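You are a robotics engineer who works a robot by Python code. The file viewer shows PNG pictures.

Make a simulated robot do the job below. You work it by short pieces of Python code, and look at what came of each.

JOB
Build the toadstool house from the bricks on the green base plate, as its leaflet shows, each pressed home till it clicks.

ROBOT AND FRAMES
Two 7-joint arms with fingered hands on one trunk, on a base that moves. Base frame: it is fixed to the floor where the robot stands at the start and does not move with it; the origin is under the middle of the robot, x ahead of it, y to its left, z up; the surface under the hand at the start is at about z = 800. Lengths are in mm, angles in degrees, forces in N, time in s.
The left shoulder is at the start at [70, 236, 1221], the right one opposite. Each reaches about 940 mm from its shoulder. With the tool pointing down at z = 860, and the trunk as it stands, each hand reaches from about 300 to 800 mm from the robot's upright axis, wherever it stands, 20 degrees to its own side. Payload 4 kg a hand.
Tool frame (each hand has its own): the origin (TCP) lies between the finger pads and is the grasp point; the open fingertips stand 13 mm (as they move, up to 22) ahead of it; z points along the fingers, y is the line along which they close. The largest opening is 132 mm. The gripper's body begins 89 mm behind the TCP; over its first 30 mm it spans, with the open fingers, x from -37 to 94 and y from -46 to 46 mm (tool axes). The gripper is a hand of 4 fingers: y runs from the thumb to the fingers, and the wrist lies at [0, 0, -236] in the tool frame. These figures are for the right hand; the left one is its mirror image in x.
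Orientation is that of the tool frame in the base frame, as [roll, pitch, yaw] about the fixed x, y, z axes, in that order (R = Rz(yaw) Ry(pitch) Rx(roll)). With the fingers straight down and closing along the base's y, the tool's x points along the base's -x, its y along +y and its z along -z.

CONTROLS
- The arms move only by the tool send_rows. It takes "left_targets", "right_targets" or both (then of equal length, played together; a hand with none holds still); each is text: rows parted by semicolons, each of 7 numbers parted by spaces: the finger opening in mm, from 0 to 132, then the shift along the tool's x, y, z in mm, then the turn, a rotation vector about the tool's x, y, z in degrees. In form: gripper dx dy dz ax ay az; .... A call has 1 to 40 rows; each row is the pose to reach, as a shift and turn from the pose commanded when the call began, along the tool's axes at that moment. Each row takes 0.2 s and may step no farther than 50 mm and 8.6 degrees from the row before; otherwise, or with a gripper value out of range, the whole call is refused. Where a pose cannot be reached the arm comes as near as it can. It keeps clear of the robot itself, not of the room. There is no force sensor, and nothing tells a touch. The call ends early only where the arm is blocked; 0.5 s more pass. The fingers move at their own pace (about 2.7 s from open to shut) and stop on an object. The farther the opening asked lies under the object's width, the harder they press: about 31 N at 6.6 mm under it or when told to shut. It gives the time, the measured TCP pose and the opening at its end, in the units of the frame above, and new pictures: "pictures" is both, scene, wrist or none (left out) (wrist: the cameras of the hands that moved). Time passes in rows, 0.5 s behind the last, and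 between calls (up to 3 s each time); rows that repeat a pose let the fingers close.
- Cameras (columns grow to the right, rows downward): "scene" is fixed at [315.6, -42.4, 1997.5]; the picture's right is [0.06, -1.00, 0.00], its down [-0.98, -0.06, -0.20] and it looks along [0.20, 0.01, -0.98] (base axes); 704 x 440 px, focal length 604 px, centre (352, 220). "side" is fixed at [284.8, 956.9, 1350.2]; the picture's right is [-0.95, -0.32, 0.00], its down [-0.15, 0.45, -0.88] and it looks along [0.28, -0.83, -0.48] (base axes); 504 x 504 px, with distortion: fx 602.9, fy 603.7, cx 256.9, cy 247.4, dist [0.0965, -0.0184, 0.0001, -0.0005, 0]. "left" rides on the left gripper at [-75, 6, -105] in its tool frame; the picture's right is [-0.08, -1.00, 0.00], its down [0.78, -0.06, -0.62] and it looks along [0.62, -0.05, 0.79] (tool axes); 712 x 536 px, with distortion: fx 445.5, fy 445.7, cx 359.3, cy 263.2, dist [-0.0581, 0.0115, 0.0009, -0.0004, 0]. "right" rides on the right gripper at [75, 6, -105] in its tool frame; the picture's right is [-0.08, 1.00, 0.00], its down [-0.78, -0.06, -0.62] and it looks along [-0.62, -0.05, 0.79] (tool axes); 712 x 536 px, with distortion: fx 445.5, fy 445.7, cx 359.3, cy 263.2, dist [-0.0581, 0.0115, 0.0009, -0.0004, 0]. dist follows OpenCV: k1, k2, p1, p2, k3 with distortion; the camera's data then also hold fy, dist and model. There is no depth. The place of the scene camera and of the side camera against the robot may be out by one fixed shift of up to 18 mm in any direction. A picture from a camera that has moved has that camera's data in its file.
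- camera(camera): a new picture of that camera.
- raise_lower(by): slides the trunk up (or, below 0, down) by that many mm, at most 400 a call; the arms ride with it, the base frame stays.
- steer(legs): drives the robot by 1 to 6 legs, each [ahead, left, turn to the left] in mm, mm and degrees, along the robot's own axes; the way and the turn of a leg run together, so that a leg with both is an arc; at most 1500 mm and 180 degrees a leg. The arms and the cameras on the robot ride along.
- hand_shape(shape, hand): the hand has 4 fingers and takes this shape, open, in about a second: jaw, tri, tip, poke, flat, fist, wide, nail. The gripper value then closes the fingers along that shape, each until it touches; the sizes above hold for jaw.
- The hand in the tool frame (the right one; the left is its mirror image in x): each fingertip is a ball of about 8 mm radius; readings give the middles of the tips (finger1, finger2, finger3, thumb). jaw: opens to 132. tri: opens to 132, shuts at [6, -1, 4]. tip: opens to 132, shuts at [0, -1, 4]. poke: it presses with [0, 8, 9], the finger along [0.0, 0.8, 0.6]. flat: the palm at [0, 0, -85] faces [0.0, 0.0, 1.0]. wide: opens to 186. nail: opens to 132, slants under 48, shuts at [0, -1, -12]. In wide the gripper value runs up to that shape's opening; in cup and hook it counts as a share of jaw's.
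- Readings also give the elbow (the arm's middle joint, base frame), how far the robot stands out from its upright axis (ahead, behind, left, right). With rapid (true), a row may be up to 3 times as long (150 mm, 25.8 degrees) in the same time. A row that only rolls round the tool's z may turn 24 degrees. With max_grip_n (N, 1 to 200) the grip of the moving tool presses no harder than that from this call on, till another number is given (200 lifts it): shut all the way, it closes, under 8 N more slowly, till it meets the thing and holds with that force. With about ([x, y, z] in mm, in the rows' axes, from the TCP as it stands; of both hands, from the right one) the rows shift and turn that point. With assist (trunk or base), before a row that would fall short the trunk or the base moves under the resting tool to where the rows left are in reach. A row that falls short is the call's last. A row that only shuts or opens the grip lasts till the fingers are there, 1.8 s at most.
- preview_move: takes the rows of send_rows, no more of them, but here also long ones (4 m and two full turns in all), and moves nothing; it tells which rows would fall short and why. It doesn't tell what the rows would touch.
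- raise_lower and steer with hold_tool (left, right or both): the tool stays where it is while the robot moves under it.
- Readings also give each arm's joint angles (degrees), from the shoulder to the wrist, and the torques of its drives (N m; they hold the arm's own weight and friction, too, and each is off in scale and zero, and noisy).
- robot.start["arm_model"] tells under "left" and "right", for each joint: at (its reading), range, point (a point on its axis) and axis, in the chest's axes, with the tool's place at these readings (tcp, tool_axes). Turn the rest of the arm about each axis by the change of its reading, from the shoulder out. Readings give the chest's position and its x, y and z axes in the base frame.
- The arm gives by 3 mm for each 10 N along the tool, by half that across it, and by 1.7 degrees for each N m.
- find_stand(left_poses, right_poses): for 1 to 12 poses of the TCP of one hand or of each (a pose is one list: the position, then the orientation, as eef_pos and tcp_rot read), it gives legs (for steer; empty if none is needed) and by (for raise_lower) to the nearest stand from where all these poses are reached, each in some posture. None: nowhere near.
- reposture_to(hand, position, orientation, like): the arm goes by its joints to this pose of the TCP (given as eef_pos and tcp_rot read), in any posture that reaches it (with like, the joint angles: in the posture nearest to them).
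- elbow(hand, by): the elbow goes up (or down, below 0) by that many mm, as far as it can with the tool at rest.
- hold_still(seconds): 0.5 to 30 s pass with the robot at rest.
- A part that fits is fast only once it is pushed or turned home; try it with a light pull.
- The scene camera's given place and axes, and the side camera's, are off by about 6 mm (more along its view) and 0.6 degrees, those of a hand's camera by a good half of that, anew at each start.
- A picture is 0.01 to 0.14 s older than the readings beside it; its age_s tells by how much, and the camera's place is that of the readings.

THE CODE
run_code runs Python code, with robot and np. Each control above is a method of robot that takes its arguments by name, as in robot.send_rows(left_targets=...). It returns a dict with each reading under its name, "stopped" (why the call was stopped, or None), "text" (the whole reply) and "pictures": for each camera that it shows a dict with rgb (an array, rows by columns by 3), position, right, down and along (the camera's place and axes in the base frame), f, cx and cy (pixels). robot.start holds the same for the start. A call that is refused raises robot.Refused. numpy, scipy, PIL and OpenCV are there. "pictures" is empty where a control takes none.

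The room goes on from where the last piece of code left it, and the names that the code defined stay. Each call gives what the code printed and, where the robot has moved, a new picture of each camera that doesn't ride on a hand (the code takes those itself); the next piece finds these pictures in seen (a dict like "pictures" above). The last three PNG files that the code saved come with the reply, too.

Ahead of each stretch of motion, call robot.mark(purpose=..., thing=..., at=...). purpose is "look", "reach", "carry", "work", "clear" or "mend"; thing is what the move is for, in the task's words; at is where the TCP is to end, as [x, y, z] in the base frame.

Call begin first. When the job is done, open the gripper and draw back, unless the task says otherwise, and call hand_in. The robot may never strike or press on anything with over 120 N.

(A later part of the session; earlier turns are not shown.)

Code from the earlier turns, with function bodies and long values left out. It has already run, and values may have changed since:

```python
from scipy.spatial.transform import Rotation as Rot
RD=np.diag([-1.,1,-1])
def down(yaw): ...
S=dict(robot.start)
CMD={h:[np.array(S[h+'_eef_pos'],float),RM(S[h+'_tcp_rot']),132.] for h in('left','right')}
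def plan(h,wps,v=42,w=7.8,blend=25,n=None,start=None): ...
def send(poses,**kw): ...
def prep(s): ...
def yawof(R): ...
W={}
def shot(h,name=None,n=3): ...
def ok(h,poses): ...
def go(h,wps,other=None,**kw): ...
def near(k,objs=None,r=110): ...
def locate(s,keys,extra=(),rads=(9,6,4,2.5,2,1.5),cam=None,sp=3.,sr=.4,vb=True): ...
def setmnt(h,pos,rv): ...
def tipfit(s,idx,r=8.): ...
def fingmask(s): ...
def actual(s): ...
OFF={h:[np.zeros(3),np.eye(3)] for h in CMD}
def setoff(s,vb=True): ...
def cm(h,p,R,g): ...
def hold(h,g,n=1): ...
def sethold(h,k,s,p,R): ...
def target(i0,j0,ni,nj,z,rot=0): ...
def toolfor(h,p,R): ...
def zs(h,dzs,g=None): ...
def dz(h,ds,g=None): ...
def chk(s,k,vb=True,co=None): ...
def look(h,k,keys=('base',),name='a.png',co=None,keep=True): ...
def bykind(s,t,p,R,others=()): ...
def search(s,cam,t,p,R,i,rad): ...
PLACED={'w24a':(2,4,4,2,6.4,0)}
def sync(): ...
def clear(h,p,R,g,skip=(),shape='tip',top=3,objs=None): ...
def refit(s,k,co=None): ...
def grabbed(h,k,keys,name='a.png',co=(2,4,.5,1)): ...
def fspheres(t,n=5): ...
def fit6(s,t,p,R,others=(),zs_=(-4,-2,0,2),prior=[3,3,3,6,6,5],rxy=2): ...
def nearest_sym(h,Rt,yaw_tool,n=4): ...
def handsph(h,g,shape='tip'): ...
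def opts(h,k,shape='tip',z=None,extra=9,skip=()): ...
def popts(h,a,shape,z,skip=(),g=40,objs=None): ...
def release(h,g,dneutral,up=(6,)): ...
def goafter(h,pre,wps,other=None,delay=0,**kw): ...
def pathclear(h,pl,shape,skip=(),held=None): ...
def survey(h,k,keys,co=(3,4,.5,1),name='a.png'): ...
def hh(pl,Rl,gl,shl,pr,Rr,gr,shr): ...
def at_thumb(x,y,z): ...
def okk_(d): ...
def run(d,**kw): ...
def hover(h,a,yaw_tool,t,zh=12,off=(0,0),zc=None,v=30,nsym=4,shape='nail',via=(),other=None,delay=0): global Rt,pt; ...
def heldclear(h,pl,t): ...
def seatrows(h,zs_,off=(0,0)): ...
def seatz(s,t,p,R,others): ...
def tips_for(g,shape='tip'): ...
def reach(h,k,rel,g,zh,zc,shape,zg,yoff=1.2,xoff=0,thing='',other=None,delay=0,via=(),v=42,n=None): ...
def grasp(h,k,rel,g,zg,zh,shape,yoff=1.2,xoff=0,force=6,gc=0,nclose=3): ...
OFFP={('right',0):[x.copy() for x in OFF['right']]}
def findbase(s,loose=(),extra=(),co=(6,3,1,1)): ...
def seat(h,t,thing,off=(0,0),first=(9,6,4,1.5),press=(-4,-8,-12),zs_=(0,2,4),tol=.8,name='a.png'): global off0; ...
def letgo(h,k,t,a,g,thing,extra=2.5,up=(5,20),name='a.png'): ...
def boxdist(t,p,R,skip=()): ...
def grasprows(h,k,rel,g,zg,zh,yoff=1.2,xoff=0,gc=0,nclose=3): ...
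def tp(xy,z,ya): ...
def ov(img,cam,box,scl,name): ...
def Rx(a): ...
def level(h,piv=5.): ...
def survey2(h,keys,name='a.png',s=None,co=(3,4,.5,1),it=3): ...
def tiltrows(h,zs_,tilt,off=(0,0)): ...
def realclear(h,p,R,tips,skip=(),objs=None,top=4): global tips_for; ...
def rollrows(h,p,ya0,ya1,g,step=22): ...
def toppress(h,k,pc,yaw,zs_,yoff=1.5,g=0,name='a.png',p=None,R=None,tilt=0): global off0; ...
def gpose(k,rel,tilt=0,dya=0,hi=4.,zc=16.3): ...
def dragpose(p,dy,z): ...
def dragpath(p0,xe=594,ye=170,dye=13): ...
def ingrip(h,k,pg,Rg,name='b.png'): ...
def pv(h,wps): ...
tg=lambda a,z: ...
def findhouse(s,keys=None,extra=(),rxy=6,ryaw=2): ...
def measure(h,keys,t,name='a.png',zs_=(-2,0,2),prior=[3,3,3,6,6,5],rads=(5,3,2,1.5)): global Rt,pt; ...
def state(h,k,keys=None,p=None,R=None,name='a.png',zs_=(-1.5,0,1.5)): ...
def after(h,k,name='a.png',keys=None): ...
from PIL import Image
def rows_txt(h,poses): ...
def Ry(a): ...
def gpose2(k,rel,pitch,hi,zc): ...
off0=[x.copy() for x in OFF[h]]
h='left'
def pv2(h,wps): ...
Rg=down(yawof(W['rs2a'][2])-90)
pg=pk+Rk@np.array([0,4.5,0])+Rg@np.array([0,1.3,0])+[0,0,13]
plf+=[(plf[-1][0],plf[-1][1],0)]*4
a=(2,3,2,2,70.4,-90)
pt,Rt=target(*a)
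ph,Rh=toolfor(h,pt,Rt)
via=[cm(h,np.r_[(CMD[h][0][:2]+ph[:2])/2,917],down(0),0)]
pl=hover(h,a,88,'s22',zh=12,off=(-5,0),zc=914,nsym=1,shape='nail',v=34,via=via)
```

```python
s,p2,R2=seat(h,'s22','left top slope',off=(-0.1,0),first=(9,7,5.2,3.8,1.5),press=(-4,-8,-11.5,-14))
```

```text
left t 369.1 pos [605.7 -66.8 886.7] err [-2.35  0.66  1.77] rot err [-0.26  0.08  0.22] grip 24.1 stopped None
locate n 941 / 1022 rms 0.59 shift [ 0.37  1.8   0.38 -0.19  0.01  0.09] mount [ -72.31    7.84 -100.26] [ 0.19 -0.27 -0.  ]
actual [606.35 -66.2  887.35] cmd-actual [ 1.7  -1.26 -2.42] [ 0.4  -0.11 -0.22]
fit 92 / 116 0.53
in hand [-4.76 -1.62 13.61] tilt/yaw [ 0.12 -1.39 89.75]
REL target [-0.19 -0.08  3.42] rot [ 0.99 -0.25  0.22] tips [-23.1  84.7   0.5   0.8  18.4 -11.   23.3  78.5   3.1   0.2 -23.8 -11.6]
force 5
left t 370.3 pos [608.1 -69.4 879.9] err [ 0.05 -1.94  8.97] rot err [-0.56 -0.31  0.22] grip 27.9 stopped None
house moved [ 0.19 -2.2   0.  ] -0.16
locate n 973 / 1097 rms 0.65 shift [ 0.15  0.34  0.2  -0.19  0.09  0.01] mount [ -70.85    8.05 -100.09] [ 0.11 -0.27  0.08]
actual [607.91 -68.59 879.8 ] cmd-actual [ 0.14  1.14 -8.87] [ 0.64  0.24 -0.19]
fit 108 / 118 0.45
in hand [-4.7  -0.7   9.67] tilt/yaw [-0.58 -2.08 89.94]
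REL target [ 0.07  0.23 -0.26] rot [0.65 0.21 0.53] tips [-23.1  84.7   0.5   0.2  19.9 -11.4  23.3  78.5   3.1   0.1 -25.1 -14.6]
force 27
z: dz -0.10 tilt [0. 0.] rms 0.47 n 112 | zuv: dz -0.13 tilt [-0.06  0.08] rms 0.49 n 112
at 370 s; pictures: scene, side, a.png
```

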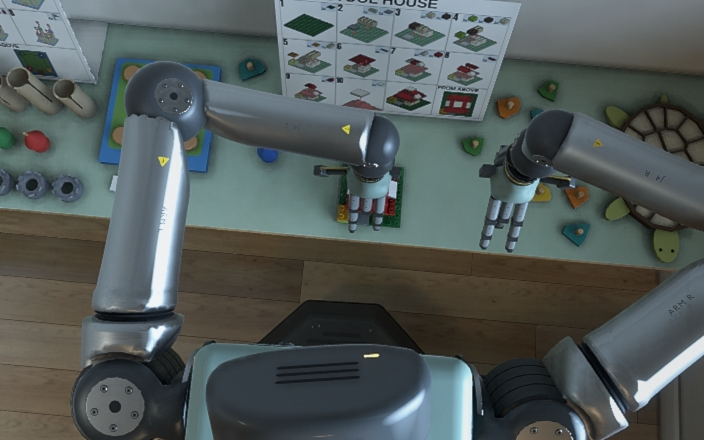

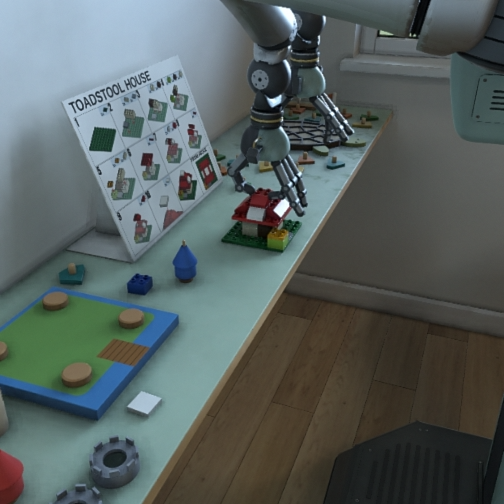

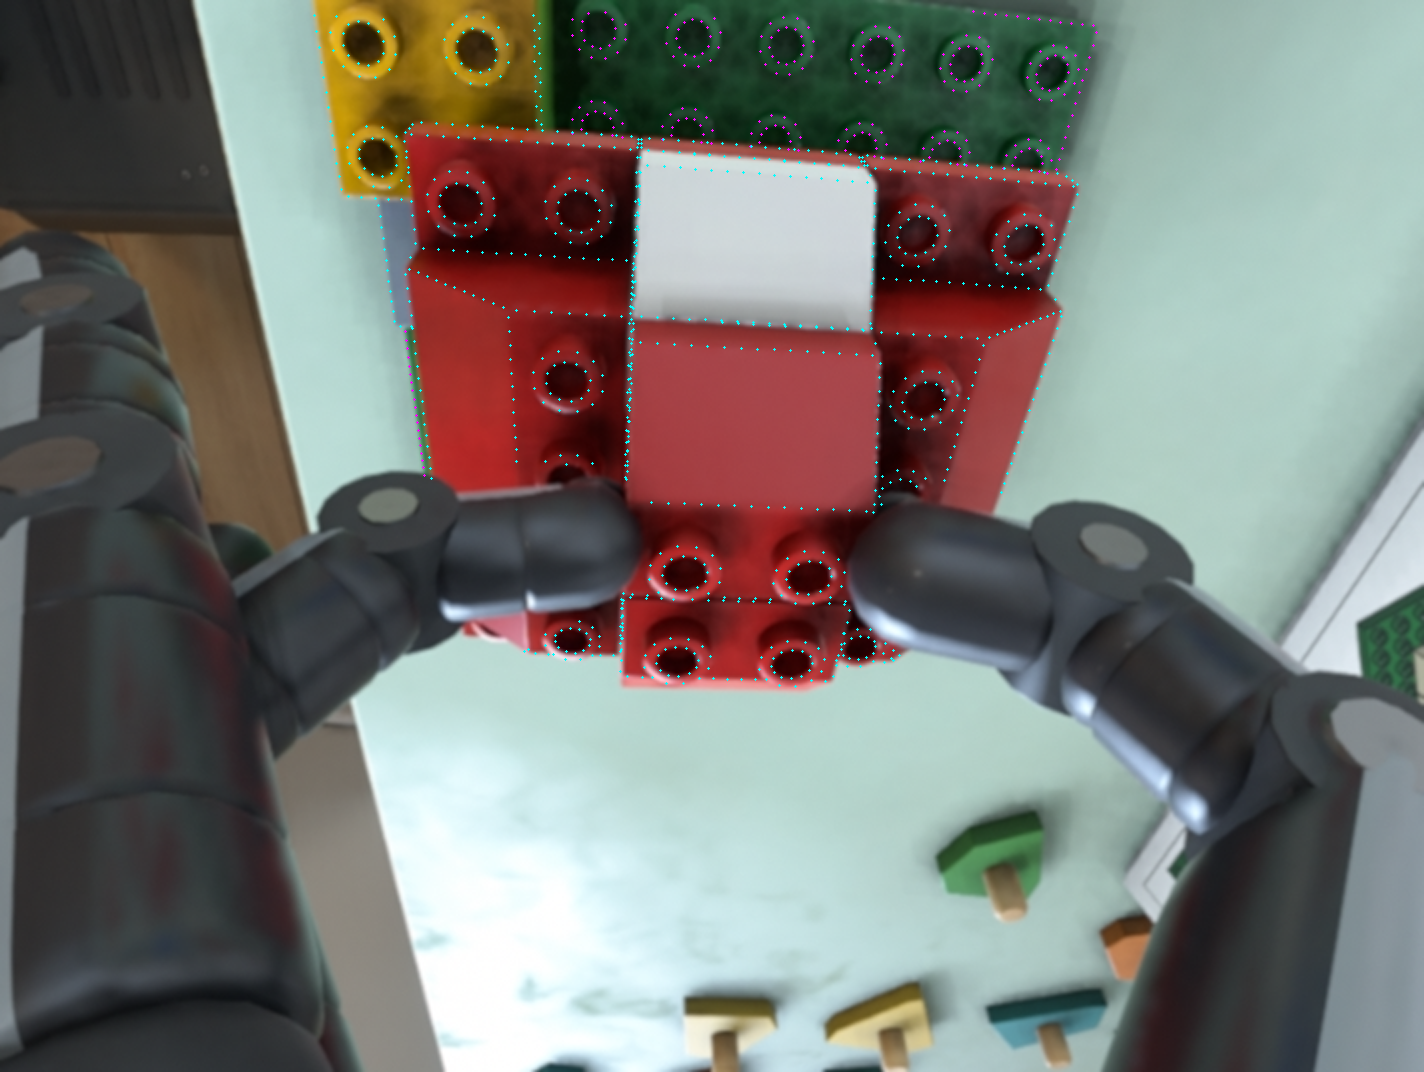

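```python
s=letgo(h,'rs2a','s22',a,42,'left top slope',extra=2.0,up=(8,22,36))
for k in('rs2b','ws2','yel'): print(k,end=' '); seatz(s,*W[k],near(k))
```

```text
left t 373.0 pos [607.3 -67.  918.1] err [-0.75  0.46  1.15] rot err [-0.26  0.18  0.22] grip 41.2 stopped None
locate n 1195 / 1287 rms 0.59 shift [-0.18 -0.69 -0.69 -0.27 -0.02 -0.05] mount [-69.8    8.4  -99.22] [ 0.23 -0.19  0.14]
actual [607.09 -67.95 917.86] cmd-actual [ 0.96  0.49 -0.91] [ 0.52 -0.1  -0.06]
rs2a n 118 0.45 REL [-0.18  0.07  0.09] rot [0.28 0.16 0.22] tips [-22.7  97.9  -7.7   0.2  28.8 -11.4  23.3 102.2 -12.7  -0.5 -30.6 -13.7]
z: dz -0.11 tilt [0. 0.] rms 0.48 n 119 | zuv: dz 0.06 tilt [ 0.03 -0.36] rms 0.49 n 119
rs2b z: dz -0.10 tilt [0. 0.] rms 0.60 n 122 | zuv: dz -0.22 tilt [0.21 0.44] rms 0.52 n 124
ws2 z: dz 0.52 tilt [0. 0.] rms 0.44 n 60 | zuv: dz 0.13 tilt [0.08 0.51] rms 0.48 n 61
yel z: dz 0.21 tilt [0. 0.] rms 0.41 n 73 | zuv: dz 0.04 tilt [0.11 0.48] rms 0.38 n 73
at 373 s; pictures: scene, side, a.png
```

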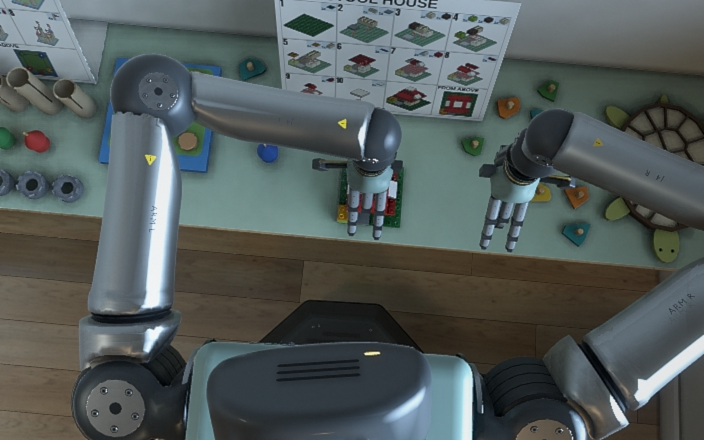

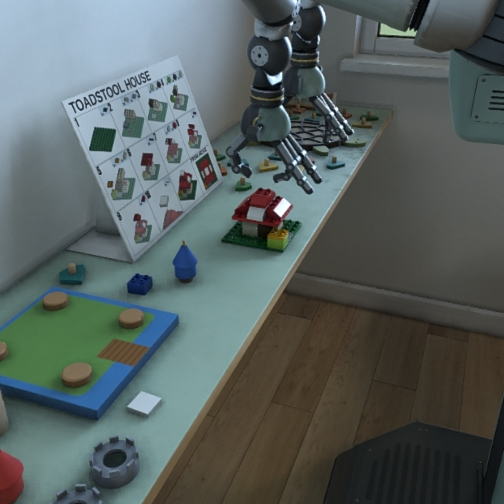

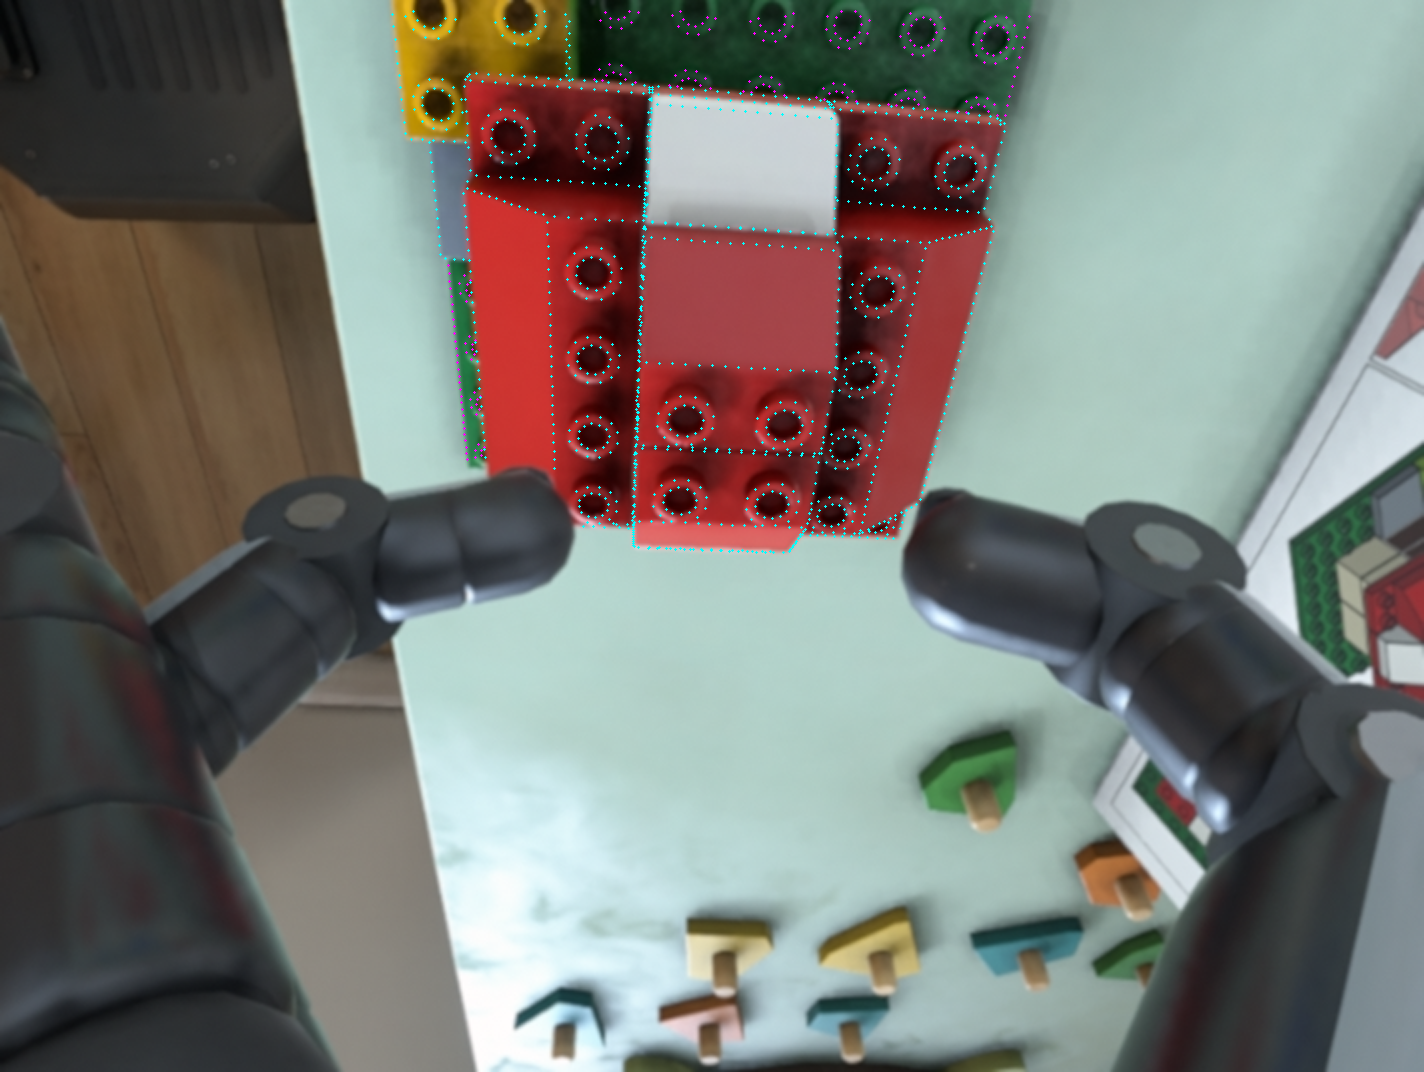

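```python
t_,pk,Rk=W['wtile']; Rg=down(yawof(Rk)+270); pg=pk+Rg@np.array([0,1.3,0])
print([clear(h,pg+[0,0,z],Rg,42,skip=['wtile'],shape='nail') for z in(-4.2,10)])
OFF[h]=[x.copy() for x in OFFP[('left',177)]]
p0=CMD[h][0]-OFF[h][0]
wps=[cm(h,[600,170,920],down(128),42),cm(h,np.r_[pg[:2]+[0,-25],880],Rg,42),cm(h,np.r_[pg[:2],850],Rg,42),cm(h,np.r_[pg[:2],824],Rg,42)]
pl=plan(h,wps,v=42,blend=22); print(len(pl)); pathclear(h,pl,'nail')
robot.mark(purpose='reach',thing='white tile',at=[float(pg[0]),float(pg[1]),795.8])
run({h:pl})
s=survey2(h,['wtile'])
```

```text
[[(8.1, 'grey', 'th'), (9.8, 'castle', 'f1'), (62.2, 'peg', 'f1')], [(12.1, 'castle', 'f1'), (13.9, 'grey', 'th'), (62.2, 'peg', 'f1')]]
15
path clearance (15.3, 'castle', 'f1', array([600., 438., 822.]))
left t 377.0 pos [597.8 437.7 821.2] err [-1.95 -0.48 -1.19] rot err [-0.27 -0.02 -0.13] grip 41.2 stopped None
locate n 74 / 81 rms 0.34 shift [-0.03 -0.   -0.03  0.   -0.02  0.  ] mount [ -71.1     8.28 -100.69] [ 0.21 -0.41  0.11]
actual [598.19 437.57 822.  ] cmd-actual [1.56 0.61 0.38] [0.3  0.02 0.25]
wtile [600.  436.7 800. ] -96.9 moved [ 1.45 -2.89]
at 377 s; pictures: scene, side, a.png
```

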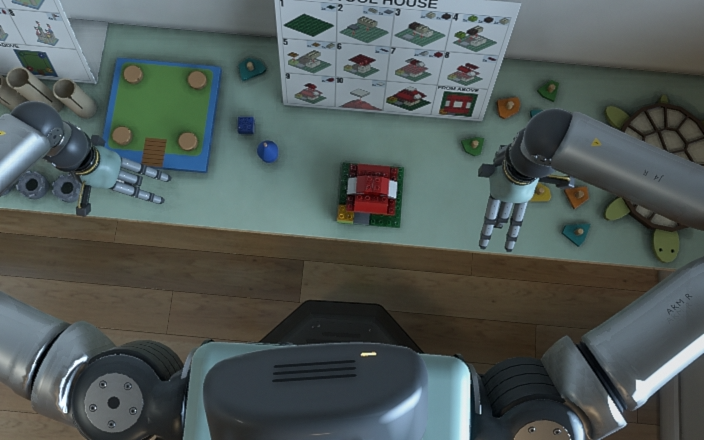

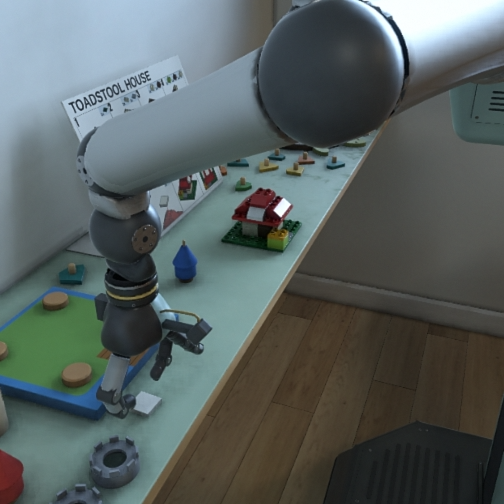

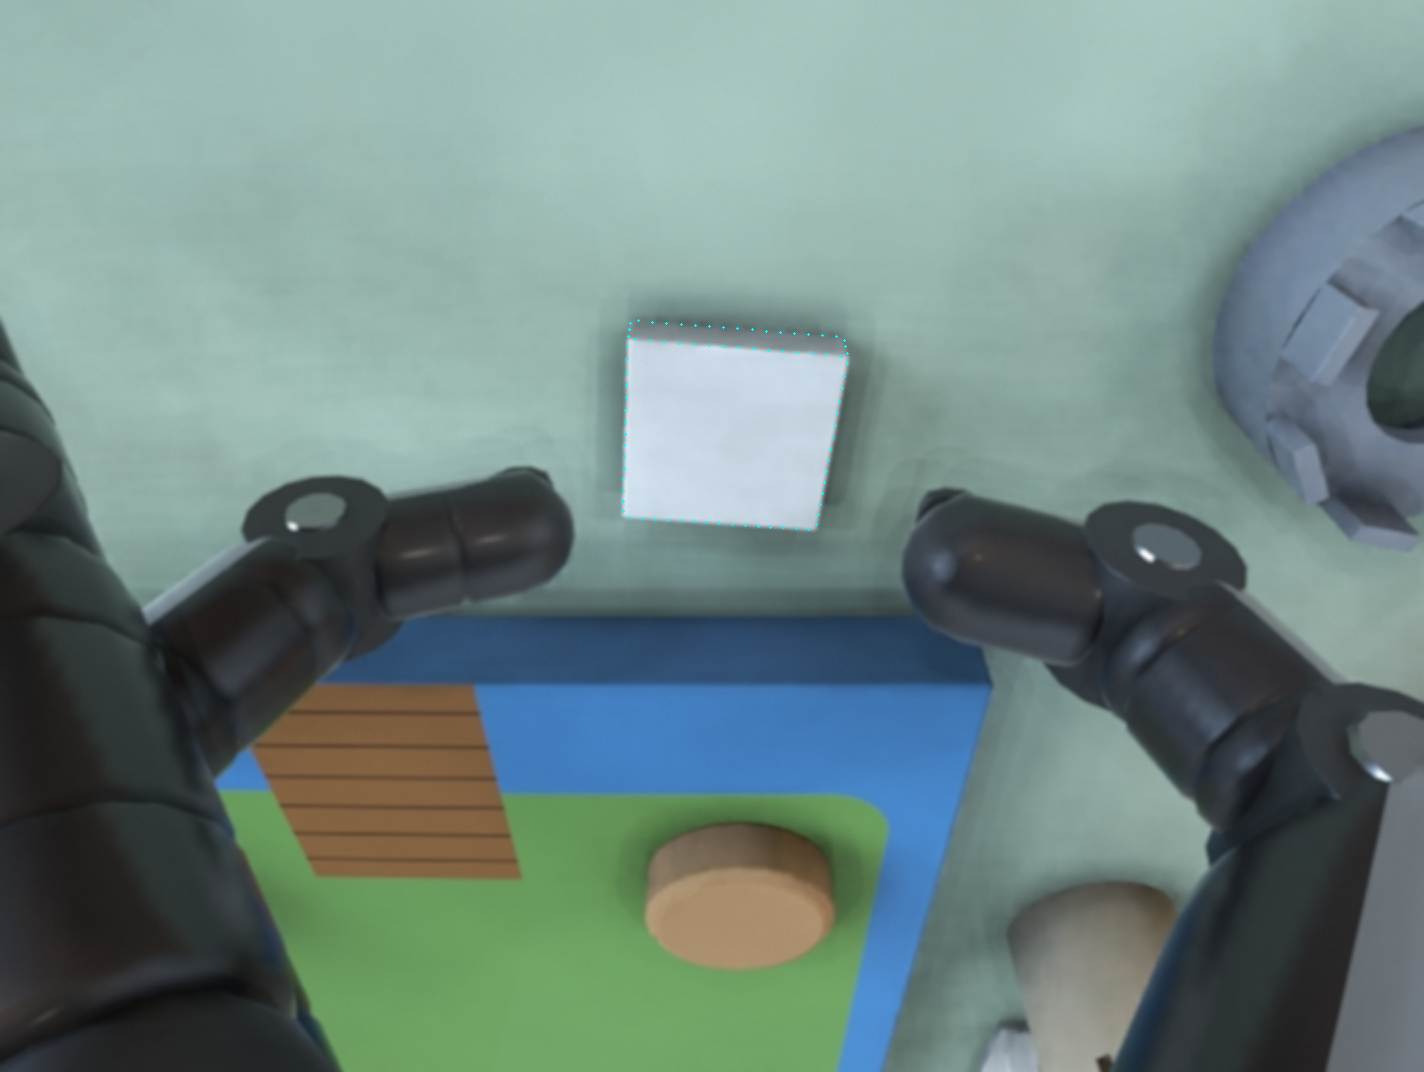

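```python
t_,pk,Rk=W['wtile']; Rg=down(yawof(Rk)+270); pg=pk+Rg@np.array([0,1.3,0])+[0,0,-4.2]
print(pg,clear(h,pg,Rg,42,skip=['wtile'],shape='nail'))
grasp(h,'wtile',270,42,-4.2,22,'nail',yoff=1.3,force=5,nclose=4)
s=ingrip(h,'wtile',pg,Rg)
```

```text
[599.84 435.37 795.8 ] [(8.8, 'castle', 'f1'), (11.2, 'grey', 'th'), (60.4, 'peg', 'f1')]
left t 379.3 pos [599.7 435.2 796.9] err [-1.7  -0.78  0.72] rot err [-0.59  0.12  0.33] grip 27.5 stopped None
60 0.33 [600.73 436.37 799.53]
in hand [ 0.43 -1.08 -2.66] tilt/yaw [ 0.23  0.3  89.63]
[-22.7  98.7  -8.9  -0.3  20.4 -12.5  23.2  98.8  -8.8  -0.8 -25.  -13.4]
at 379 s; pictures: scene, side, b.png
```

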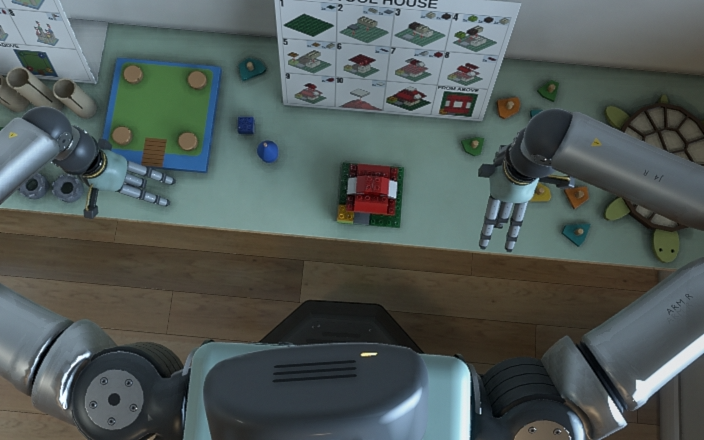

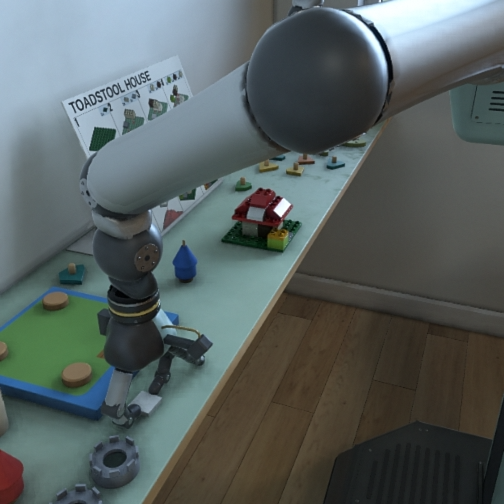

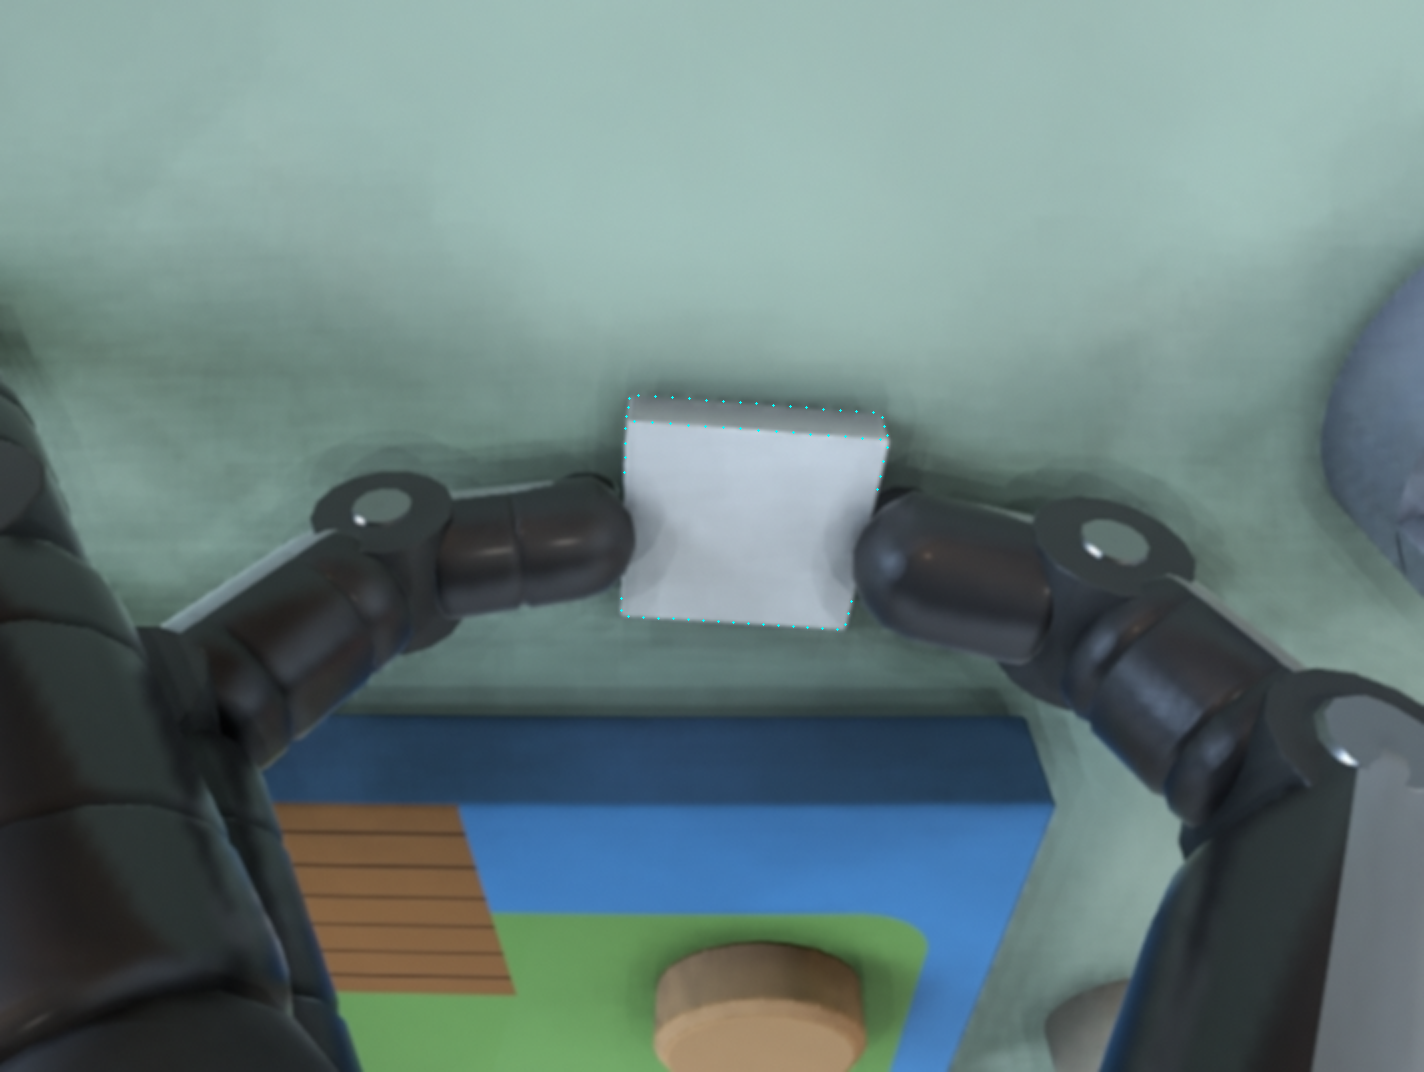

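```python
W.pop('wtile')
a=(3,3,2,2,89.6,0)
pt,Rt=target(*a); Rt=nearest_sym(h,Rt,88,4); ph,Rh=toolfor(h,pt+[0,0,12],Rt); print(ph,yawof(Rh@RD))
p,R,g=CMD[h]
pl=[(p+[0,0,z],R,g) for z in(5,13,24)]
OFF[h]=[np.array([1.3,-0.6,-1.0]),Rot.from_rotvec([0.3,0.05,-0.1],degrees=True).as_matrix()]
wps=[(p+[0,0,62],R,g),cm(h,[600,300,915],down(152),g),cm(h,np.r_[ph[:2]+[0,25],920],Rh,g),cm(h,np.r_[ph[:2],914],Rh,g),cm(h,ph,Rh,g)]
pl+=plan(h,wps,start=pl[-1],v=36,blend=20)
pathclear(h,pl[3:],'nail'); heldclear(h,pl,'t22'); print(len(pl))
print('seated clearance',realclear(h,ph-[0,0,12],Rh,S['left_fingertips']))
robot.mark(purpose='carry',thing='white tile',at=[float(v) for v in ph-[0,0,12]])
run({h:pl})
s,p2,R2=measure(h,None,'t22')
```

```text
[607.4  -79.44 898.94] 88.84355489935064
path clearance (9.9, 'rs2a', 'th', array([609., -80., 898.]))
held clearance (7.8, 'rs2a', array([607., -79., 899.]))
21
seated clearance [(3.5, 'rs2a', 'f2'), (3.6, 'rs2b', 'f2'), (15.9, 'rs4a', 'th'), (17.1, 'rs4b', 'f2')]
left t 384.6 pos [606.6 -80.  898.4] err [-2.1   0.04  0.46] rot err [-0.24 -0.35  0.25] grip 23.6 stopped None
locate n 725 / 819 rms 0.57 shift [ 0.17 -1.27  0.17 -0.14  0.1  -0.08] mount [ -69.24    8.01 -100.08] [ 0.1  -0.32  0.18]
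actual [606.86 -80.98 898.81] cmd-actual [ 1.84  0.94 -0.87] [ 0.42  0.25 -0.12]
fit 60 / 61 0.3
in hand [ 0.61 -1.36  0.78] tilt/yaw [-0.53  0.15 89.39]
REL target [ 1.72 -0.24  8.42] rot [ 0.06  0.65 -0.22] tips [-23.   85.8  -0.1   0.2  19.2 -11.4  23.1  91.   -2.8   0.1 -22.9 -12. ]
at 385 s; pictures: scene, side, a.png
```

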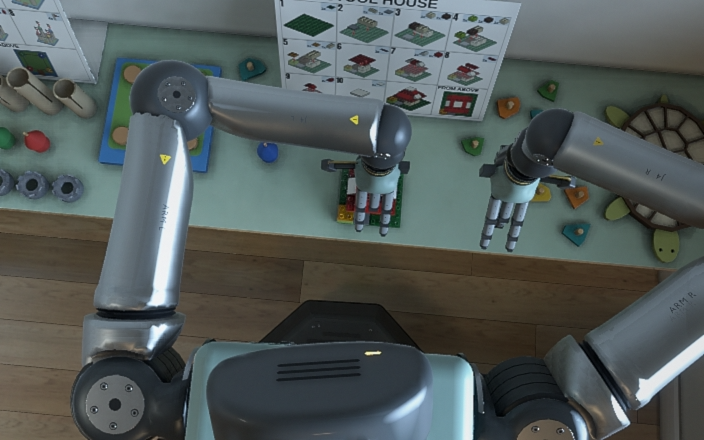

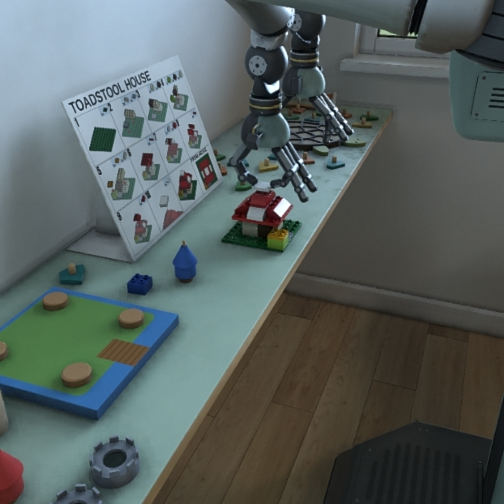

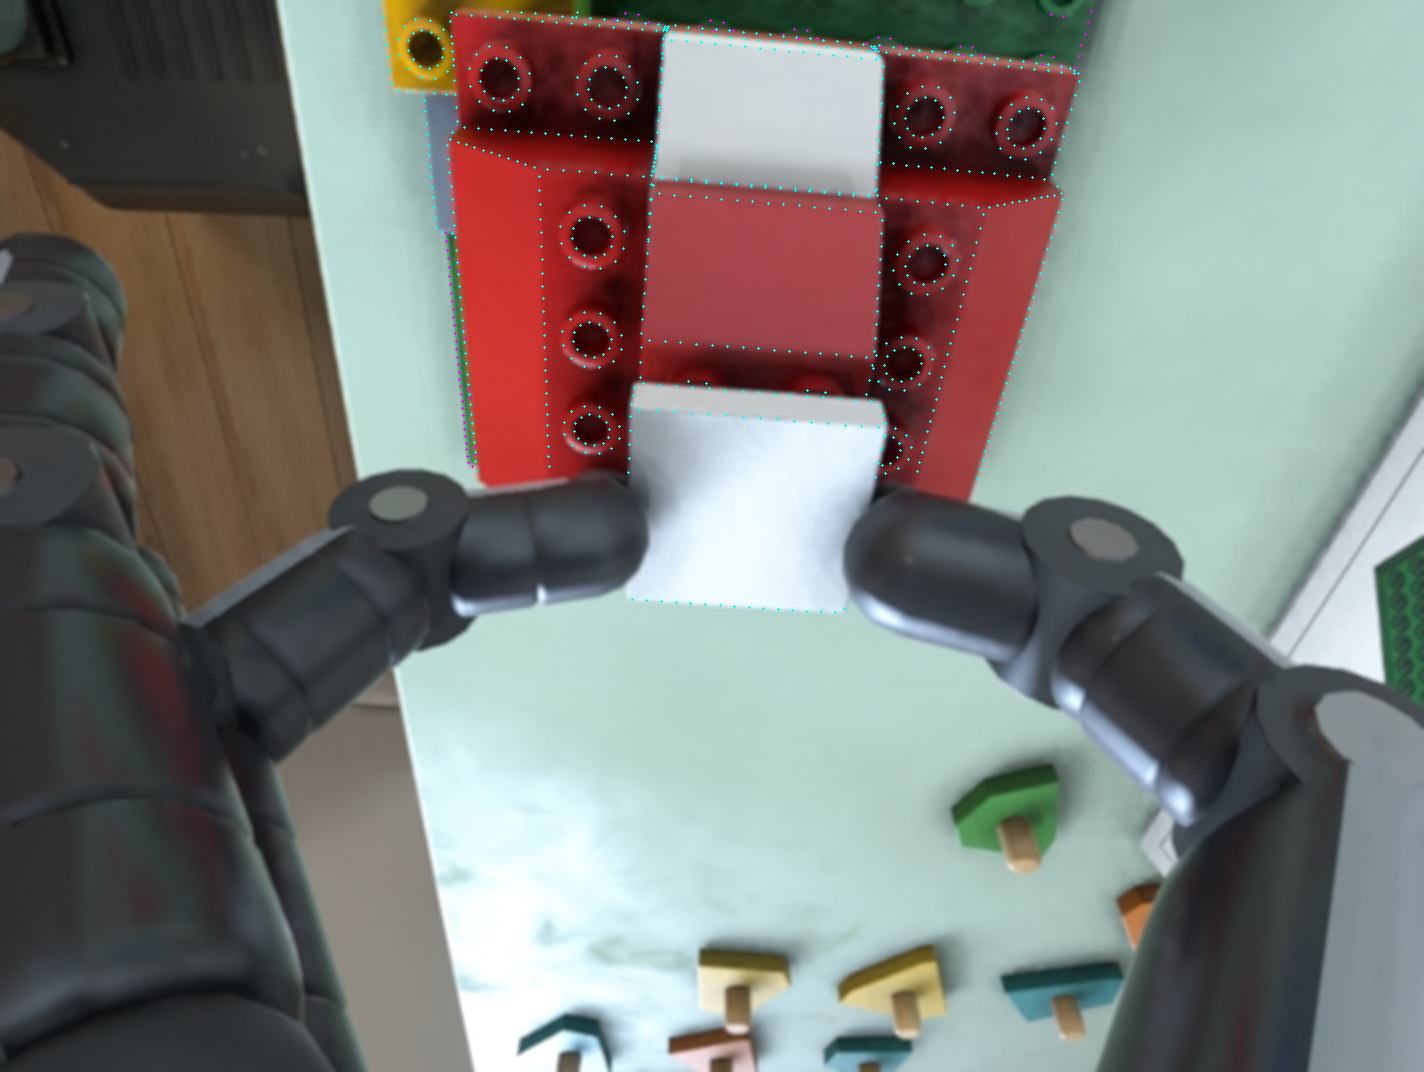

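```python
s,p2,R2=seat(h,'t22','white tile',off=(-0.1,0),first=(7,5.6,5.2,3.8,1.5),press=(-4,-8,-11.5,-14.5))
```

```text
left t 386.0 pos [607.3 -79.1 893.9] err [-1.69 -0.88  2.89] rot err [-0.18  0.08 -0.07] grip 23.7 stopped None
locate n 706 / 794 rms 0.63 shift [-0.15 -0.05 -0.26 -0.07  0.07 -0.15] mount [-70.45   8.35 -99.63] [ 0.13 -0.39  0.25]
actual [607.07 -79.52 893.27] cmd-actual [ 1.92  1.3  -2.25] [ 0.22 -0.15  0.21]
fit 61 / 62 0.28
in hand [ 0.7  -1.37  0.6 ] tilt/yaw [-0.4  -0.11 89.48]
REL target [ 0.35 -0.07  3.05] rot [-0.67  0.06 -0.24] tips [-23.   85.8  -0.1   0.2  19.2 -11.4  23.1  91.   -2.8   0.1 -22.9 -12. ]
force 5
left t 387.2 pos [607.  -77.8 881.2] err [-1.99  0.42  4.69] rot err [-0.18  0.08 -0.07] grip 27.1 stopped None
locate n 660 / 907 rms 0.66 shift [ 0.38 -0.92 -0.72 -0.23  0.06 -0.11] mount [-69.59   7.79 -99.18] [ 0.15 -0.23  0.22]
actual [607.47 -80.08 880.62] cmd-actual [ 1.52  1.86 -4.1 ] [ 0.39 -0.16  0.22]
fit 26 / 41 0.36
in hand [-1.19 -0.73 -4.47] tilt/yaw [-0.76 -0.15 89.27]
REL target [-1.03 -0.25 -4.54] rot [-0.72  0.24 -0.47] tips [-23.   85.8  -0.1  -0.6  20.3 -12.   23.1  91.   -2.8  -0.1 -24.3 -13. ]
force 11
z: dz 0.10 tilt [0. 0.] rms 0.42 n 62 | zuv: dz 0.06 tilt [-0.15  0.38] rms 0.33 n 62
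at 387 s; pictures: scene, side, a.png
```

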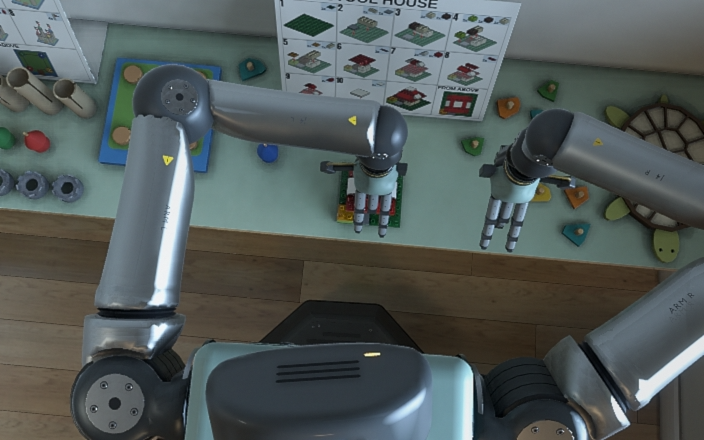

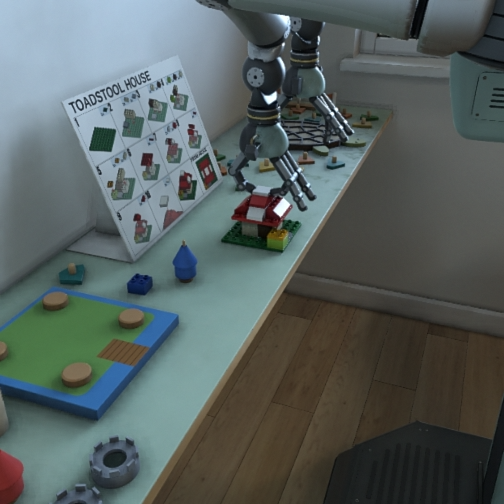

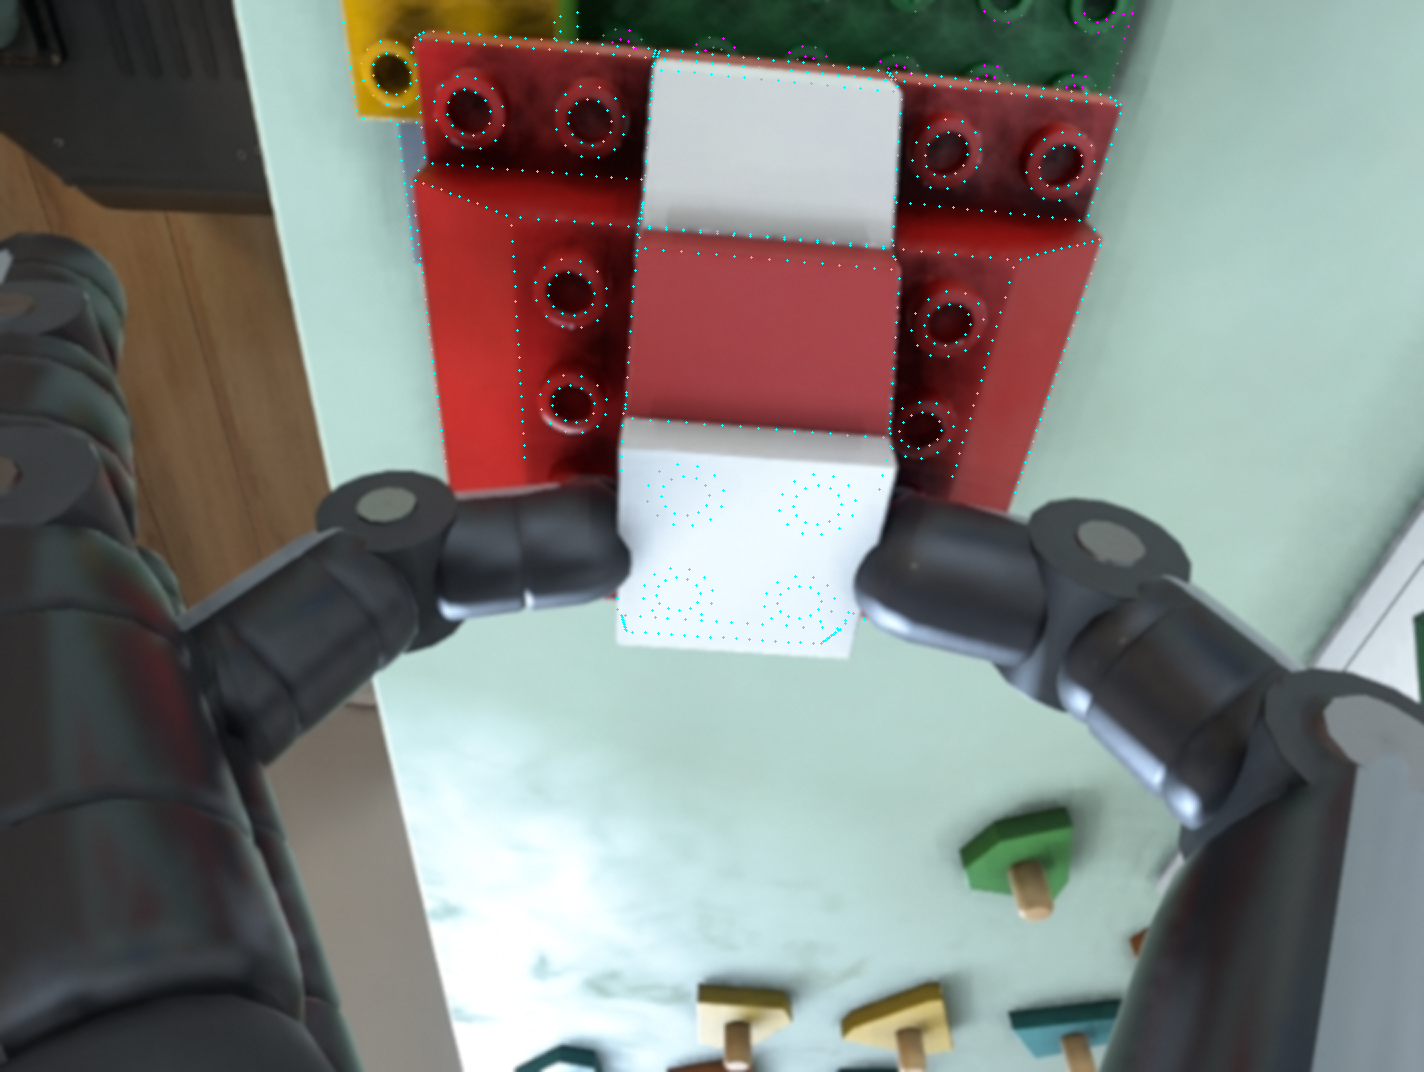

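```python
W['wtile']=['t22',pt.copy(),Rt.copy()]; PLACED['wtile']=a; sync()
dn=off0[0][2]-OFF[h][0][2]; OFF[h]=[x.copy() for x in off0]
p,R,g=CMD[h]
robot.mark(purpose='clear',thing='white tile',at=[float(v) for v in p-OFF[h][0]+[0,0,dn+32]])
send({h:[(p+[0,0,dn],R,g),(p+[0,0,dn],R,42),(p+[0,0,dn],R,42)]+[(p+[0,0,dn+u],R,42) for u in(8,22,32)]})
s=after(h,'wtile')
for k in('rs2a','ws2','rs4a','rs4b'): print(k,end=' '); seatz(s,*W[k],near(k))
sr=shot('right'); prep(sr); 
Image.fromarray(sr['p']['rgb'][300:510,260:480]).resize((1100,1050),Image.LANCZOS).save('b.png')
```

```text
left t 390.0 pos [608.  -76.9 912.7] err [-0.99  1.32  0.95] rot err [-0.18  0.08 -0.07] grip 41.6 stopped None
locate n 855 / 978 rms 0.58 shift [-0.28 -0.81  0.43 -0.23  0.06 -0.2 ] mount [ -69.68    8.47 -100.32] [ 0.14 -0.23  0.3 ]
actual [606.95 -79.26 912.7 ] cmd-actual [ 2.03  1.04 -0.95] [ 0.38 -0.15  0.23]
wtile n 66 0.19 REL [ 0.25  0.05 -0.48] rot [-0.08  0.35  0.09] tips [-23.1 102.  -11.5  -0.2  28.7 -10.9  22.6 102.4 -12.1   0.2 -31.3 -12.9]
z: dz -0.05 tilt [0. 0.] rms 0.35 n 81 | zuv: dz -0.13 tilt [-0.35  0.67] rms 0.23 n 81
rs2a z: dz 0.58 tilt [0. 0.] rms 0.43 n 55 | zuv: dz 0.57 tilt [0.03 0.03] rms 0.42 n 55
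ws2 z: dz 0.50 tilt [0. 0.] rms 0.36 n 62 | zuv: dz -0.17 tilt [-0.23  0.69] rms 0.32 n 62
rs4a z: dz 0.01 tilt [0. 0.] rms 0.67 n 168 | zuv: dz -0.17 tilt [-0.97 -0.13] rms 0.43 n 170
rs4b z: dz 0.08 tilt [0. 0.] rms 0.61 n 195 | zuv: dz -0.11 tilt [0.61 0.04] rms 0.50 n 201
at 390 s; pictures: scene, side, a.png, b.png
```

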